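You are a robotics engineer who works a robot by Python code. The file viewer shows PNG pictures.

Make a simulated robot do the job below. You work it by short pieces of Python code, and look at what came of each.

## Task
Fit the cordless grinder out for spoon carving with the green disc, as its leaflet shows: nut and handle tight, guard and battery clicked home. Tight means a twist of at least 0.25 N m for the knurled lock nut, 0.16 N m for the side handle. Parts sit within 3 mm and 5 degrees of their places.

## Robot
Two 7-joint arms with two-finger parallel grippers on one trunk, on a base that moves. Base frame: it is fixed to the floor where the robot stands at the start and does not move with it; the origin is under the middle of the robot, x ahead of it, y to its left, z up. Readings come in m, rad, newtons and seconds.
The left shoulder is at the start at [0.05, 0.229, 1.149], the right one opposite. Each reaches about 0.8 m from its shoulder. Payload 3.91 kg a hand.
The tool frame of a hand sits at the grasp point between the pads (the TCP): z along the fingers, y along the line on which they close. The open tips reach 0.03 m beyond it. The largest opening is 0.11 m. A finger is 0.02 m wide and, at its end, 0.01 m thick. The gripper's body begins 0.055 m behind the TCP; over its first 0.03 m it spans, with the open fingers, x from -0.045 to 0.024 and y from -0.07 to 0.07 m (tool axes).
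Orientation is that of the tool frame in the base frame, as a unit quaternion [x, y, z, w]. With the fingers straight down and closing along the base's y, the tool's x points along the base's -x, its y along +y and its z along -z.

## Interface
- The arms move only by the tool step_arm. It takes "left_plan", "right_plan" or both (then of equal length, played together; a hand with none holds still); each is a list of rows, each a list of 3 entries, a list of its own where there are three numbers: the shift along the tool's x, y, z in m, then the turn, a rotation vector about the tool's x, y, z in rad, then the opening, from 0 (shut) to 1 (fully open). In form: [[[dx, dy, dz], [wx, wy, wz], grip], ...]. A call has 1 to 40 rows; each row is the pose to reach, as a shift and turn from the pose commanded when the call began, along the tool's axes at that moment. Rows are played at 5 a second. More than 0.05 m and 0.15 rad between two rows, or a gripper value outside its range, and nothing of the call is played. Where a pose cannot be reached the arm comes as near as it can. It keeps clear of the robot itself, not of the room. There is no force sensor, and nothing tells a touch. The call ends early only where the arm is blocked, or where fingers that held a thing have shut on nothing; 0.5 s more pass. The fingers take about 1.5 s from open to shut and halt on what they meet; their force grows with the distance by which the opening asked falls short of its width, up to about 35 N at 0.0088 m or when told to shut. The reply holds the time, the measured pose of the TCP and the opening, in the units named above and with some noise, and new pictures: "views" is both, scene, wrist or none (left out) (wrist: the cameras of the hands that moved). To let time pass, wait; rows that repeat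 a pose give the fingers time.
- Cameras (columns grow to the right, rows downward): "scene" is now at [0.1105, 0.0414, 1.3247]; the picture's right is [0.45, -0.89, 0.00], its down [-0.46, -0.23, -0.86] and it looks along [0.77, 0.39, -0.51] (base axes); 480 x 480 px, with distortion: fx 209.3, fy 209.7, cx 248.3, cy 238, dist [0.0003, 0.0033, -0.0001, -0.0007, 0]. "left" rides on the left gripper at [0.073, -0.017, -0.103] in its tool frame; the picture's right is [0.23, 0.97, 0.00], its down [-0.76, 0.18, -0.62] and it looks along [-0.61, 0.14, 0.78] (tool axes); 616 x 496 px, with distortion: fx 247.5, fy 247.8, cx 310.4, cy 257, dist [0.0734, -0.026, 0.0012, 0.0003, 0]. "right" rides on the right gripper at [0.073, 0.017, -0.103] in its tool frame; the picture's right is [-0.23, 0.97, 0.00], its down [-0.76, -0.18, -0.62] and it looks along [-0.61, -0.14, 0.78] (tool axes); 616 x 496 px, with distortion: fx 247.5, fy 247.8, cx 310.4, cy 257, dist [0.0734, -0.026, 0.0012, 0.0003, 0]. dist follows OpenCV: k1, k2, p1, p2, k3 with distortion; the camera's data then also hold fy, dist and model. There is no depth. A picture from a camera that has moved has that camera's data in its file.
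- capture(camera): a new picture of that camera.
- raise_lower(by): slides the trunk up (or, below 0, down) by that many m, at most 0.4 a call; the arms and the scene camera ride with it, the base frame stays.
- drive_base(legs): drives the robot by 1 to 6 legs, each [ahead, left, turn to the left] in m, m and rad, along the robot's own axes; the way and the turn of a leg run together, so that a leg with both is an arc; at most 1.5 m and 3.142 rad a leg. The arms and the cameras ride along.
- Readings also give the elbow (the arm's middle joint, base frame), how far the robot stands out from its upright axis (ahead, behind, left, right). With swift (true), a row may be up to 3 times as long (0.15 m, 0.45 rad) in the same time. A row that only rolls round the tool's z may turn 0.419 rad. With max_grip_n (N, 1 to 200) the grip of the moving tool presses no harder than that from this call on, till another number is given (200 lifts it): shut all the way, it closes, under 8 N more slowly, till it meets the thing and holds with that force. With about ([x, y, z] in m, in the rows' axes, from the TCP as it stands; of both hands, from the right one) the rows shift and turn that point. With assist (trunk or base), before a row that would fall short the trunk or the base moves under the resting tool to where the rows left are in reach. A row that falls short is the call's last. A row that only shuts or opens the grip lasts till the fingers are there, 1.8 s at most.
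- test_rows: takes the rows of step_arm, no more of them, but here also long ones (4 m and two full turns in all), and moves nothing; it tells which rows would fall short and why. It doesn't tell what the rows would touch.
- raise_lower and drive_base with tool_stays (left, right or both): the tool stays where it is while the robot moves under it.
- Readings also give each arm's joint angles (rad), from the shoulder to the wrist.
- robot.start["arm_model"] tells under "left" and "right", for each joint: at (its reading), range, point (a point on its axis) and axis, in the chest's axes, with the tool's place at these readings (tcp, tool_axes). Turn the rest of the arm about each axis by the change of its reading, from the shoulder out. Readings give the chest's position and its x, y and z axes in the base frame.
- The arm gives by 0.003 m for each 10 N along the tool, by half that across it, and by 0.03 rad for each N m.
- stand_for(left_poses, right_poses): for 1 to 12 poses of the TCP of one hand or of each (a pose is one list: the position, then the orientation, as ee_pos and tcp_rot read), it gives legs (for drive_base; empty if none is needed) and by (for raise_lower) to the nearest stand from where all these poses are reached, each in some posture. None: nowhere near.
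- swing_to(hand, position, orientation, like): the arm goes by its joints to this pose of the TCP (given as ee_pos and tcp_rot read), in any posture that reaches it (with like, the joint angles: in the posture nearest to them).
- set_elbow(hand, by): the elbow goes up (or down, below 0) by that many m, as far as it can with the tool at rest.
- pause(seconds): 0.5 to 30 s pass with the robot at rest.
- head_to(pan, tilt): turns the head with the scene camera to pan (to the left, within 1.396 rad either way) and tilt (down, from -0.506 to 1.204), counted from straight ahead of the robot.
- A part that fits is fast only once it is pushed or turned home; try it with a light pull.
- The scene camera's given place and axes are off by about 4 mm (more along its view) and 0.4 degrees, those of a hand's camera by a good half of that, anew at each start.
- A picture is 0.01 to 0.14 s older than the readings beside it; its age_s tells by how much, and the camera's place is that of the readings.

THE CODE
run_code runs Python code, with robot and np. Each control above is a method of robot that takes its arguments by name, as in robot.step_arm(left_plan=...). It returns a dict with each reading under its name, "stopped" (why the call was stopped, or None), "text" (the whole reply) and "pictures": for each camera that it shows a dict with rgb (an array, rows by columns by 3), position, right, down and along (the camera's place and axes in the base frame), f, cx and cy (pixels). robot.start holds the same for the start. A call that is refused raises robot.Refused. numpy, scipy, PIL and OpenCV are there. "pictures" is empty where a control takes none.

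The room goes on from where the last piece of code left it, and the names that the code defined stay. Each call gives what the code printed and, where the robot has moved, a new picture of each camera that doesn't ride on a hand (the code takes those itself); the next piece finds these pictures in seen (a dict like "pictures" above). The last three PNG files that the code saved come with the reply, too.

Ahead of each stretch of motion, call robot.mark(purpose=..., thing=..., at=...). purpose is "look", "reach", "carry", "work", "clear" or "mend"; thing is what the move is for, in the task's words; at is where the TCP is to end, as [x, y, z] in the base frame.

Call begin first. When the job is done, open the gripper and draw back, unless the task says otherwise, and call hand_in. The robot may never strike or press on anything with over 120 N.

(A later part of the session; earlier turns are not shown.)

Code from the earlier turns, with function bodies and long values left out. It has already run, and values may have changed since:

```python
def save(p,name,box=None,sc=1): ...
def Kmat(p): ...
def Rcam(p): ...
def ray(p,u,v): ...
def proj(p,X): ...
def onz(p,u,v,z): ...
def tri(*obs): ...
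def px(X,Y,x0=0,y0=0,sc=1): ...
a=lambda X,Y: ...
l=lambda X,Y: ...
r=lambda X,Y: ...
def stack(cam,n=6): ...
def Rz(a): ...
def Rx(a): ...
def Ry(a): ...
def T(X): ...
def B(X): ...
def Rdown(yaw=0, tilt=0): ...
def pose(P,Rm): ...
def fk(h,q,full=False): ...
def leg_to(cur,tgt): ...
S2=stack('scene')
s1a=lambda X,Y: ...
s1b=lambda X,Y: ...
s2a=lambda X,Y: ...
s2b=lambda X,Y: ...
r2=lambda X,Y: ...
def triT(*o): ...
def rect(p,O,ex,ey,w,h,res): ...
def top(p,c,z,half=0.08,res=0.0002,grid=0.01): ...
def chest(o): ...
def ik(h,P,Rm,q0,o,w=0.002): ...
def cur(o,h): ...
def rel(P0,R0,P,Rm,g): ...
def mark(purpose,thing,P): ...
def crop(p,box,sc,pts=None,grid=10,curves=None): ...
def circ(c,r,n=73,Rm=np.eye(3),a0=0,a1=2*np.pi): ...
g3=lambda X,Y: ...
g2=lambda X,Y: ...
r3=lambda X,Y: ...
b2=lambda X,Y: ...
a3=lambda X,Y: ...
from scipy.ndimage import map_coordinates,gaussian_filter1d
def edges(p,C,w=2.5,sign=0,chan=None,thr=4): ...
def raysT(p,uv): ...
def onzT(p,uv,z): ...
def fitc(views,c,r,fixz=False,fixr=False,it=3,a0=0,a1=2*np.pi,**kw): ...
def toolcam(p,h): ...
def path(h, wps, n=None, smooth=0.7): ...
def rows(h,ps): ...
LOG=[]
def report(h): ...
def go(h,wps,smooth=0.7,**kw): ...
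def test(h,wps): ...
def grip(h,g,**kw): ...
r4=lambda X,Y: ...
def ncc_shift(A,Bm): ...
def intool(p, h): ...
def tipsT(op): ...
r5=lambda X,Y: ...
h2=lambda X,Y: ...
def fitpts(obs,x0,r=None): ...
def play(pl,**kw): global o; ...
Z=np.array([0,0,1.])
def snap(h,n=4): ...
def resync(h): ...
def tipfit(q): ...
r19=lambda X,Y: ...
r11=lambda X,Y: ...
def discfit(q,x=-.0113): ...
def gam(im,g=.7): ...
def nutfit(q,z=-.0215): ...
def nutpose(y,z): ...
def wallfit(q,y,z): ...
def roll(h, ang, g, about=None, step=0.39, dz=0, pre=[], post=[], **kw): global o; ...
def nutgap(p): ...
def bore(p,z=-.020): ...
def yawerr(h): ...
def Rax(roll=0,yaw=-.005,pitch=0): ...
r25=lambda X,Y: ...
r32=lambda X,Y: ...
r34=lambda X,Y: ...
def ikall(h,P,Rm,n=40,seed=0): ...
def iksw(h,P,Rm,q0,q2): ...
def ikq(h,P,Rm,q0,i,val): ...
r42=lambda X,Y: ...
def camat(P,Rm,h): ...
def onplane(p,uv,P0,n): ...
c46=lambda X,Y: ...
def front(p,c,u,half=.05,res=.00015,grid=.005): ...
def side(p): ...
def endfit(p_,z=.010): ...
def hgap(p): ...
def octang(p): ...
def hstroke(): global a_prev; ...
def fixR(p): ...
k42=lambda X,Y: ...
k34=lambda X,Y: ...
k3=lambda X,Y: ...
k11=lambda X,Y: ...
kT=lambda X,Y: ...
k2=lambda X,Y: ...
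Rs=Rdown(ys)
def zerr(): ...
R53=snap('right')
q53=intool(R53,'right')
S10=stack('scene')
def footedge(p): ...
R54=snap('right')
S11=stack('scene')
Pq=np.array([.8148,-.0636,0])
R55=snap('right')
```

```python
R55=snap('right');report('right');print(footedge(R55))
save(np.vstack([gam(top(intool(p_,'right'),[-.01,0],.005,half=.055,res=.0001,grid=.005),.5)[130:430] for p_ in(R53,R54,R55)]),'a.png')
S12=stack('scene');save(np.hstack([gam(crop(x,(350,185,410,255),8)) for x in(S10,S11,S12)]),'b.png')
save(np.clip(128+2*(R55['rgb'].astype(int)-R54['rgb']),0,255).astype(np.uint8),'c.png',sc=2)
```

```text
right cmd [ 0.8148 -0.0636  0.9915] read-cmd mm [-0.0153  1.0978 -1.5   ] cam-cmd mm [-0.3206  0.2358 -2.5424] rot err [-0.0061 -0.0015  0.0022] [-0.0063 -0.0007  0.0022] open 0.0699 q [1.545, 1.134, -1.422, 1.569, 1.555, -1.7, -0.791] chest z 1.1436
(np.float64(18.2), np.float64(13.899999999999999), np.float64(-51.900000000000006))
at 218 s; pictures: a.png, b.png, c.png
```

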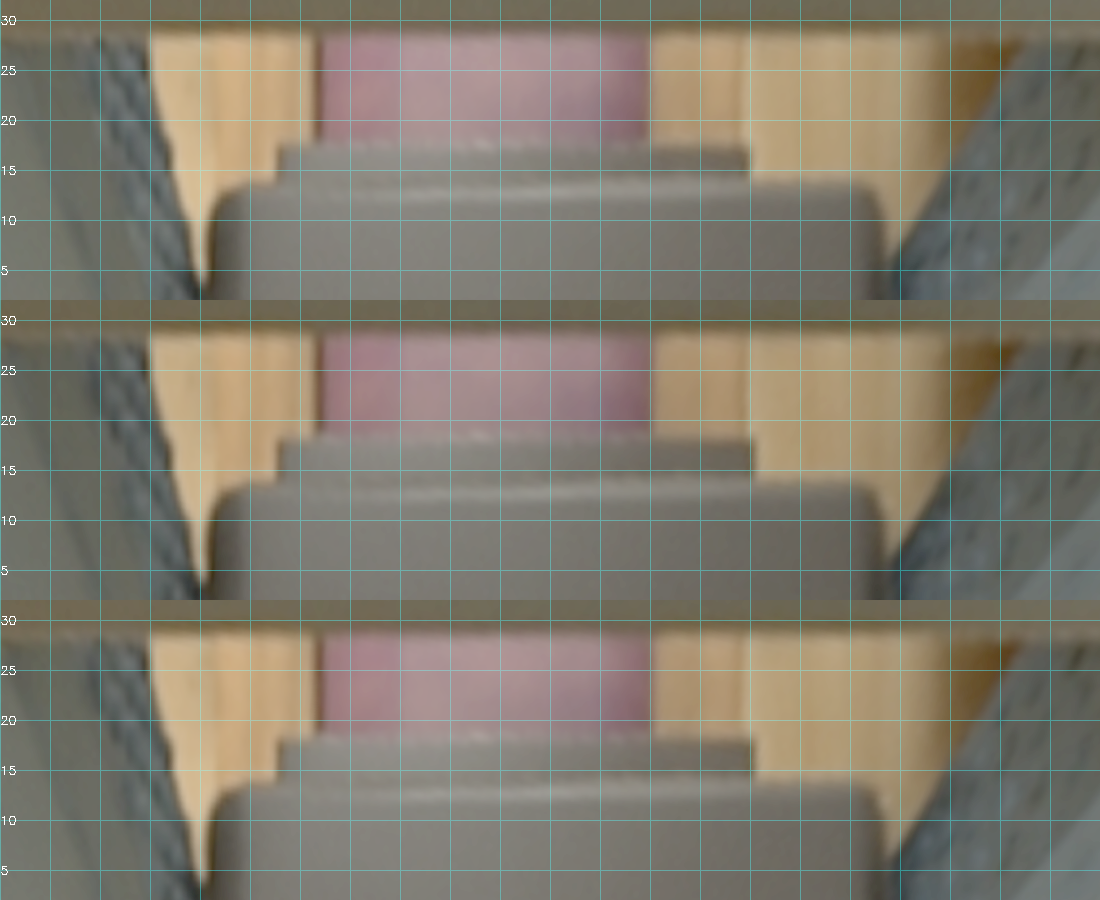

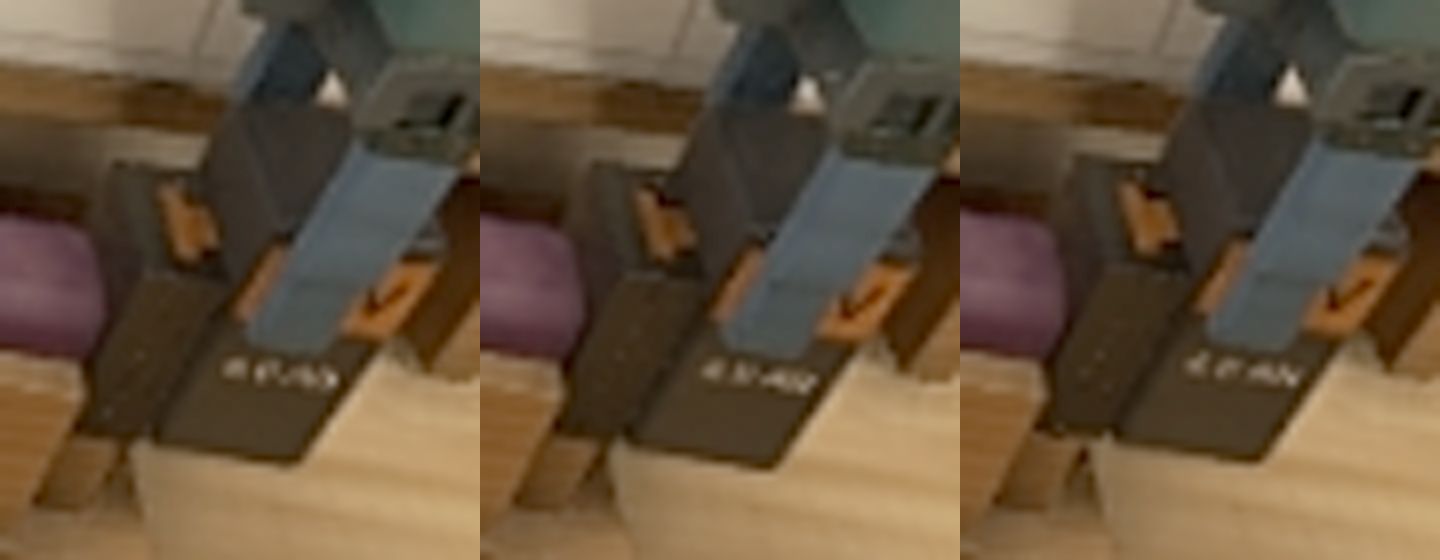

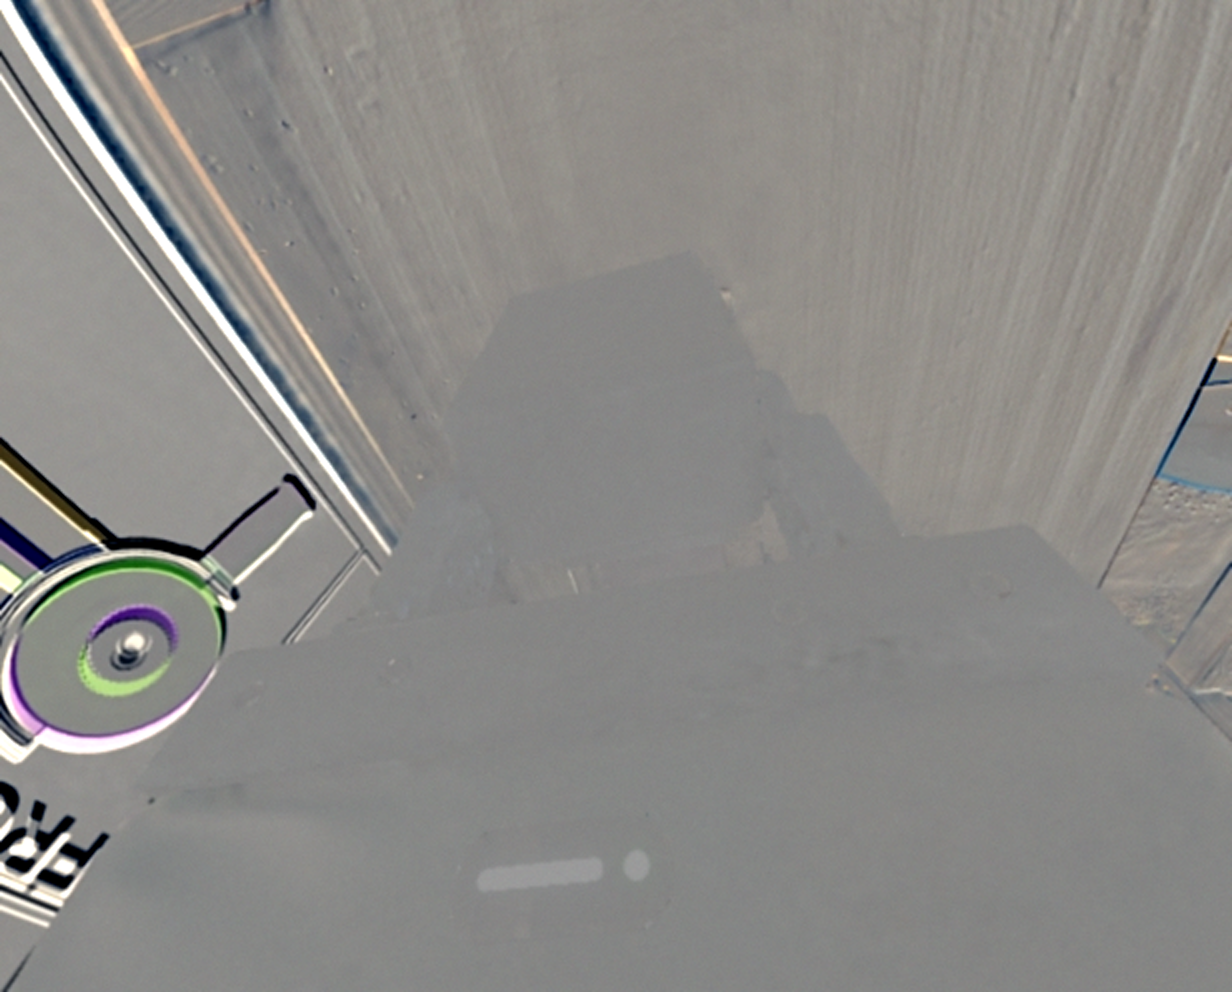

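```python
go('right',[(Pq+Z*.9862,Rs,0,.003)])
PE=np.array([.66,-.10,1.12])
mark('clear','battery',PE)
grip('right',.084/.11)
go('right',[(Pq+Z*1.05,Rs,.086/.11,.022),(PE,Rdown(1.1),1,.035)],smooth=1)
R56=snap('right');L20=snap('left');S13=stack('scene')
save(gam(crop(S13,(235,165,470,310),5.5),.8),'a.png');save(R56,'b.png',sc=2)
save(np.vstack([gam(crop(S2,(235,165,470,310),4),.8),gam(crop(S13,(235,163,470,308),4),.8)]),'c.png')
```

```text
right cmd [ 0.8148 -0.0636  0.9862] read-cmd mm [ 0.522  -0.8131  2.    ] cam-cmd mm [ 0.3186 -0.9666  0.7323] rot err [ 0.0028 -0.0006  0.005 ] [ 0.0004 -0.0004  0.0034] open 0.0699 q [1.538, 1.138, -1.421, 1.569, 1.557, -1.689, -0.794] chest z 1.1438
right cmd [ 0.8148 -0.0636  0.9862] read-cmd mm [0.4107 2.0025 2.5   ] cam-cmd mm [-0.8539  0.6129  1.7713] rot err [ 0.0028 -0.0006  0.005 ] [ 0.0016 -0.003   0.0037] open 0.0838 q [1.538, 1.136, -1.421, 1.567, 1.557, -1.689, -0.794] chest z 1.1436
right cmd [ 0.66 -0.1   1.12] read-cmd mm [-0.073  -0.7889  0.4   ] cam-cmd mm [ 0.4581 -0.575   0.6297] rot err [-0.0006 -0.0044 -0.0003] [-0.     -0.0047 -0.0015] open 0.1086 q [2.168, 1.445, -1.621, 2.056, 1.909, -2.005, -0.068] chest z 1.1453
at 222 s; pictures: scene, a.png, b.png, c.png
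```

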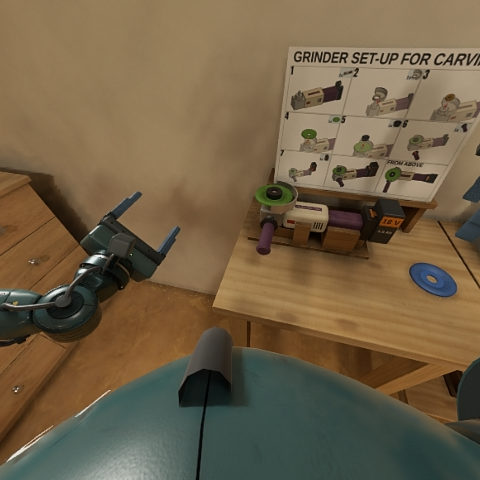

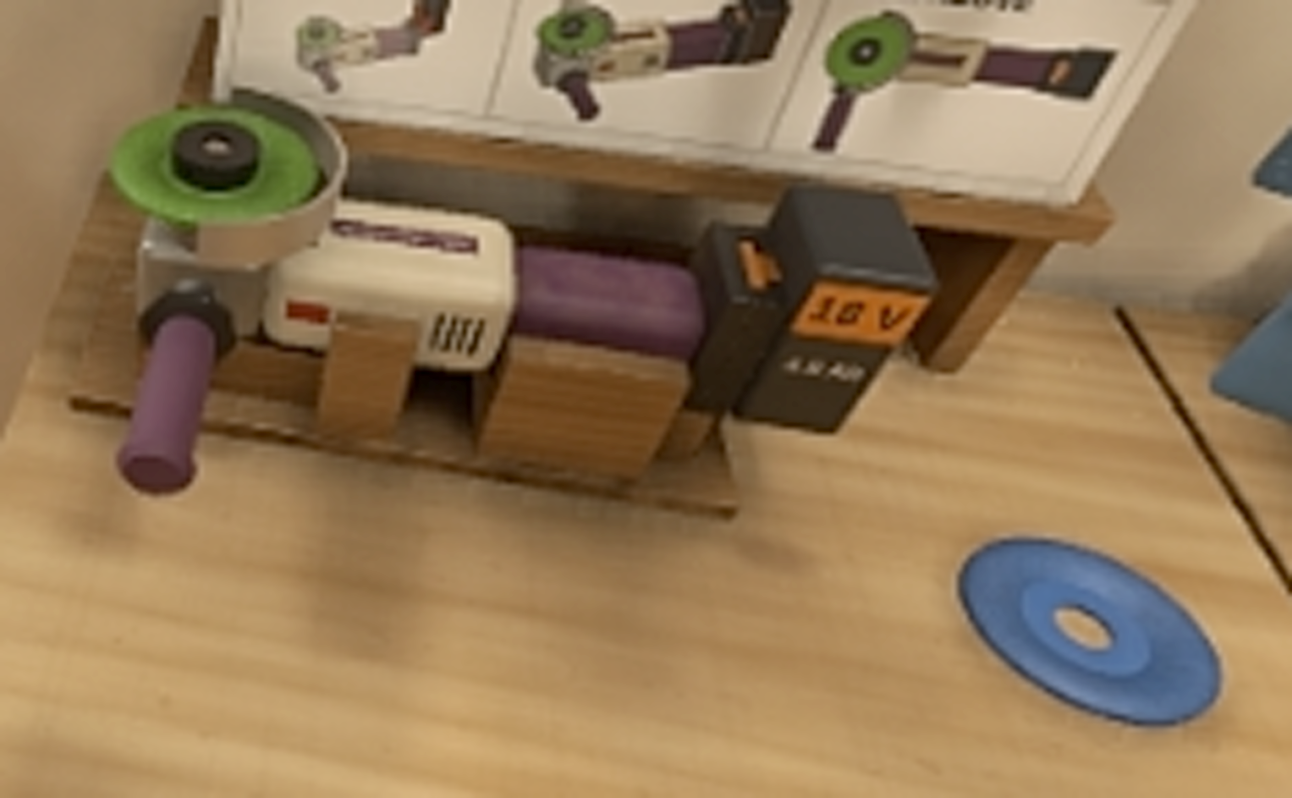

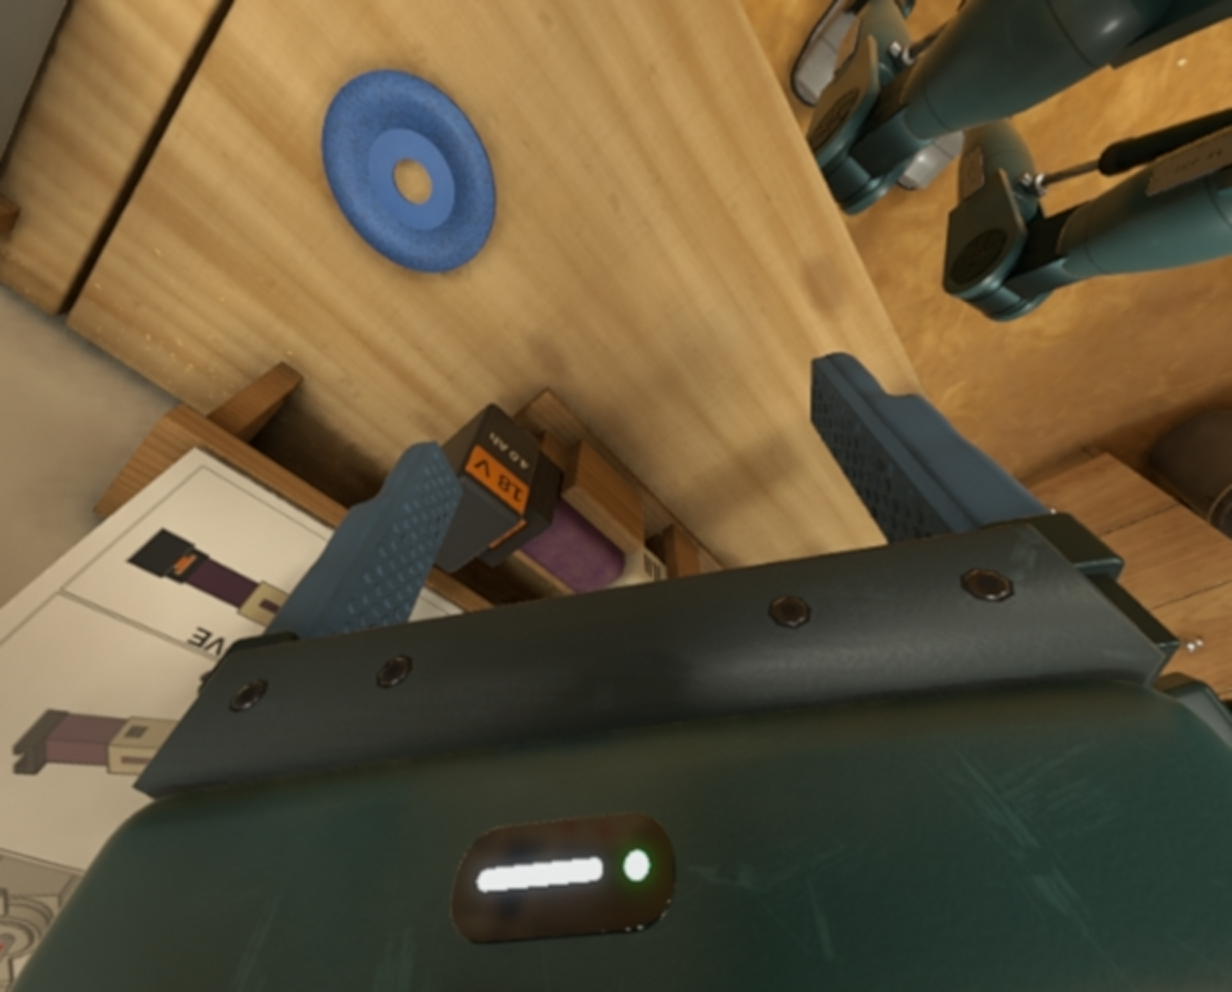

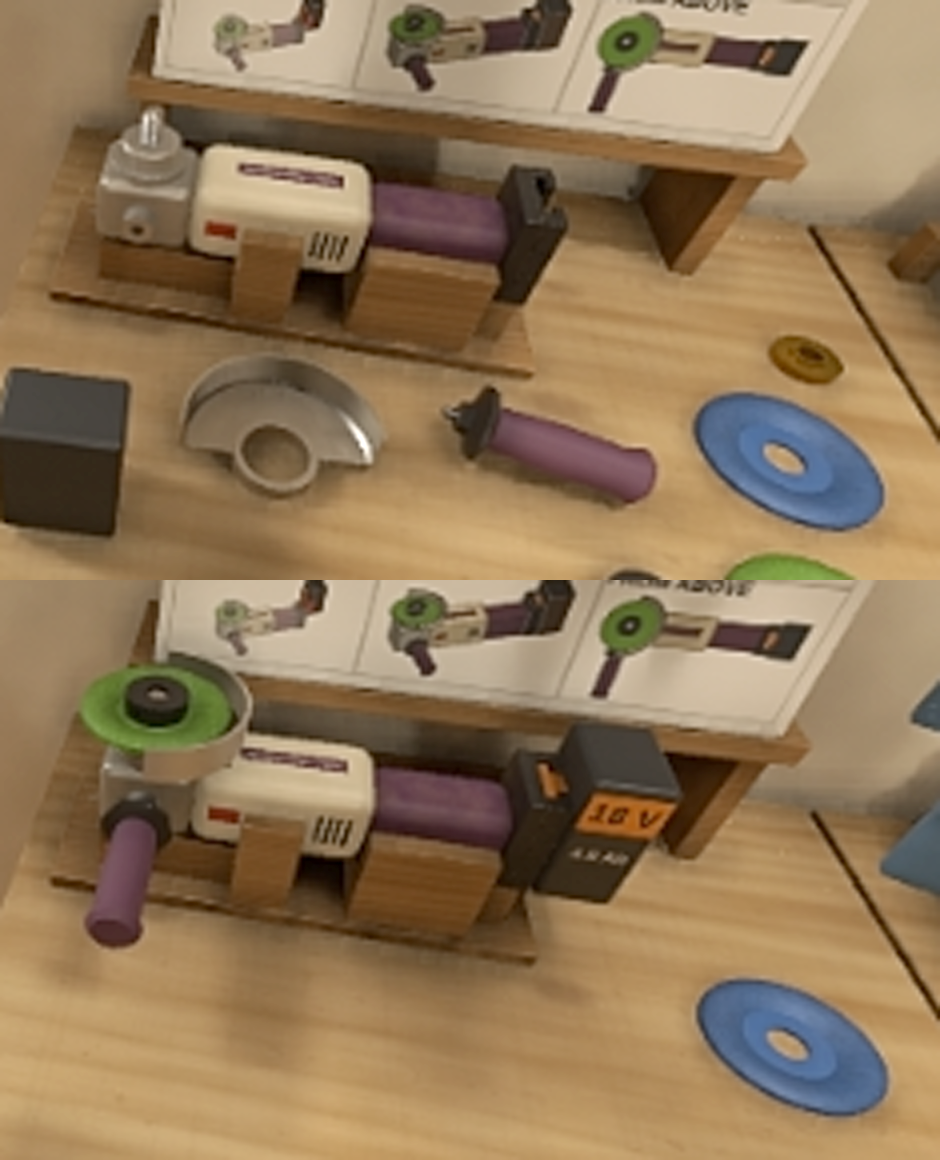

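Request:
hand_in()

```text
Handed in.
```

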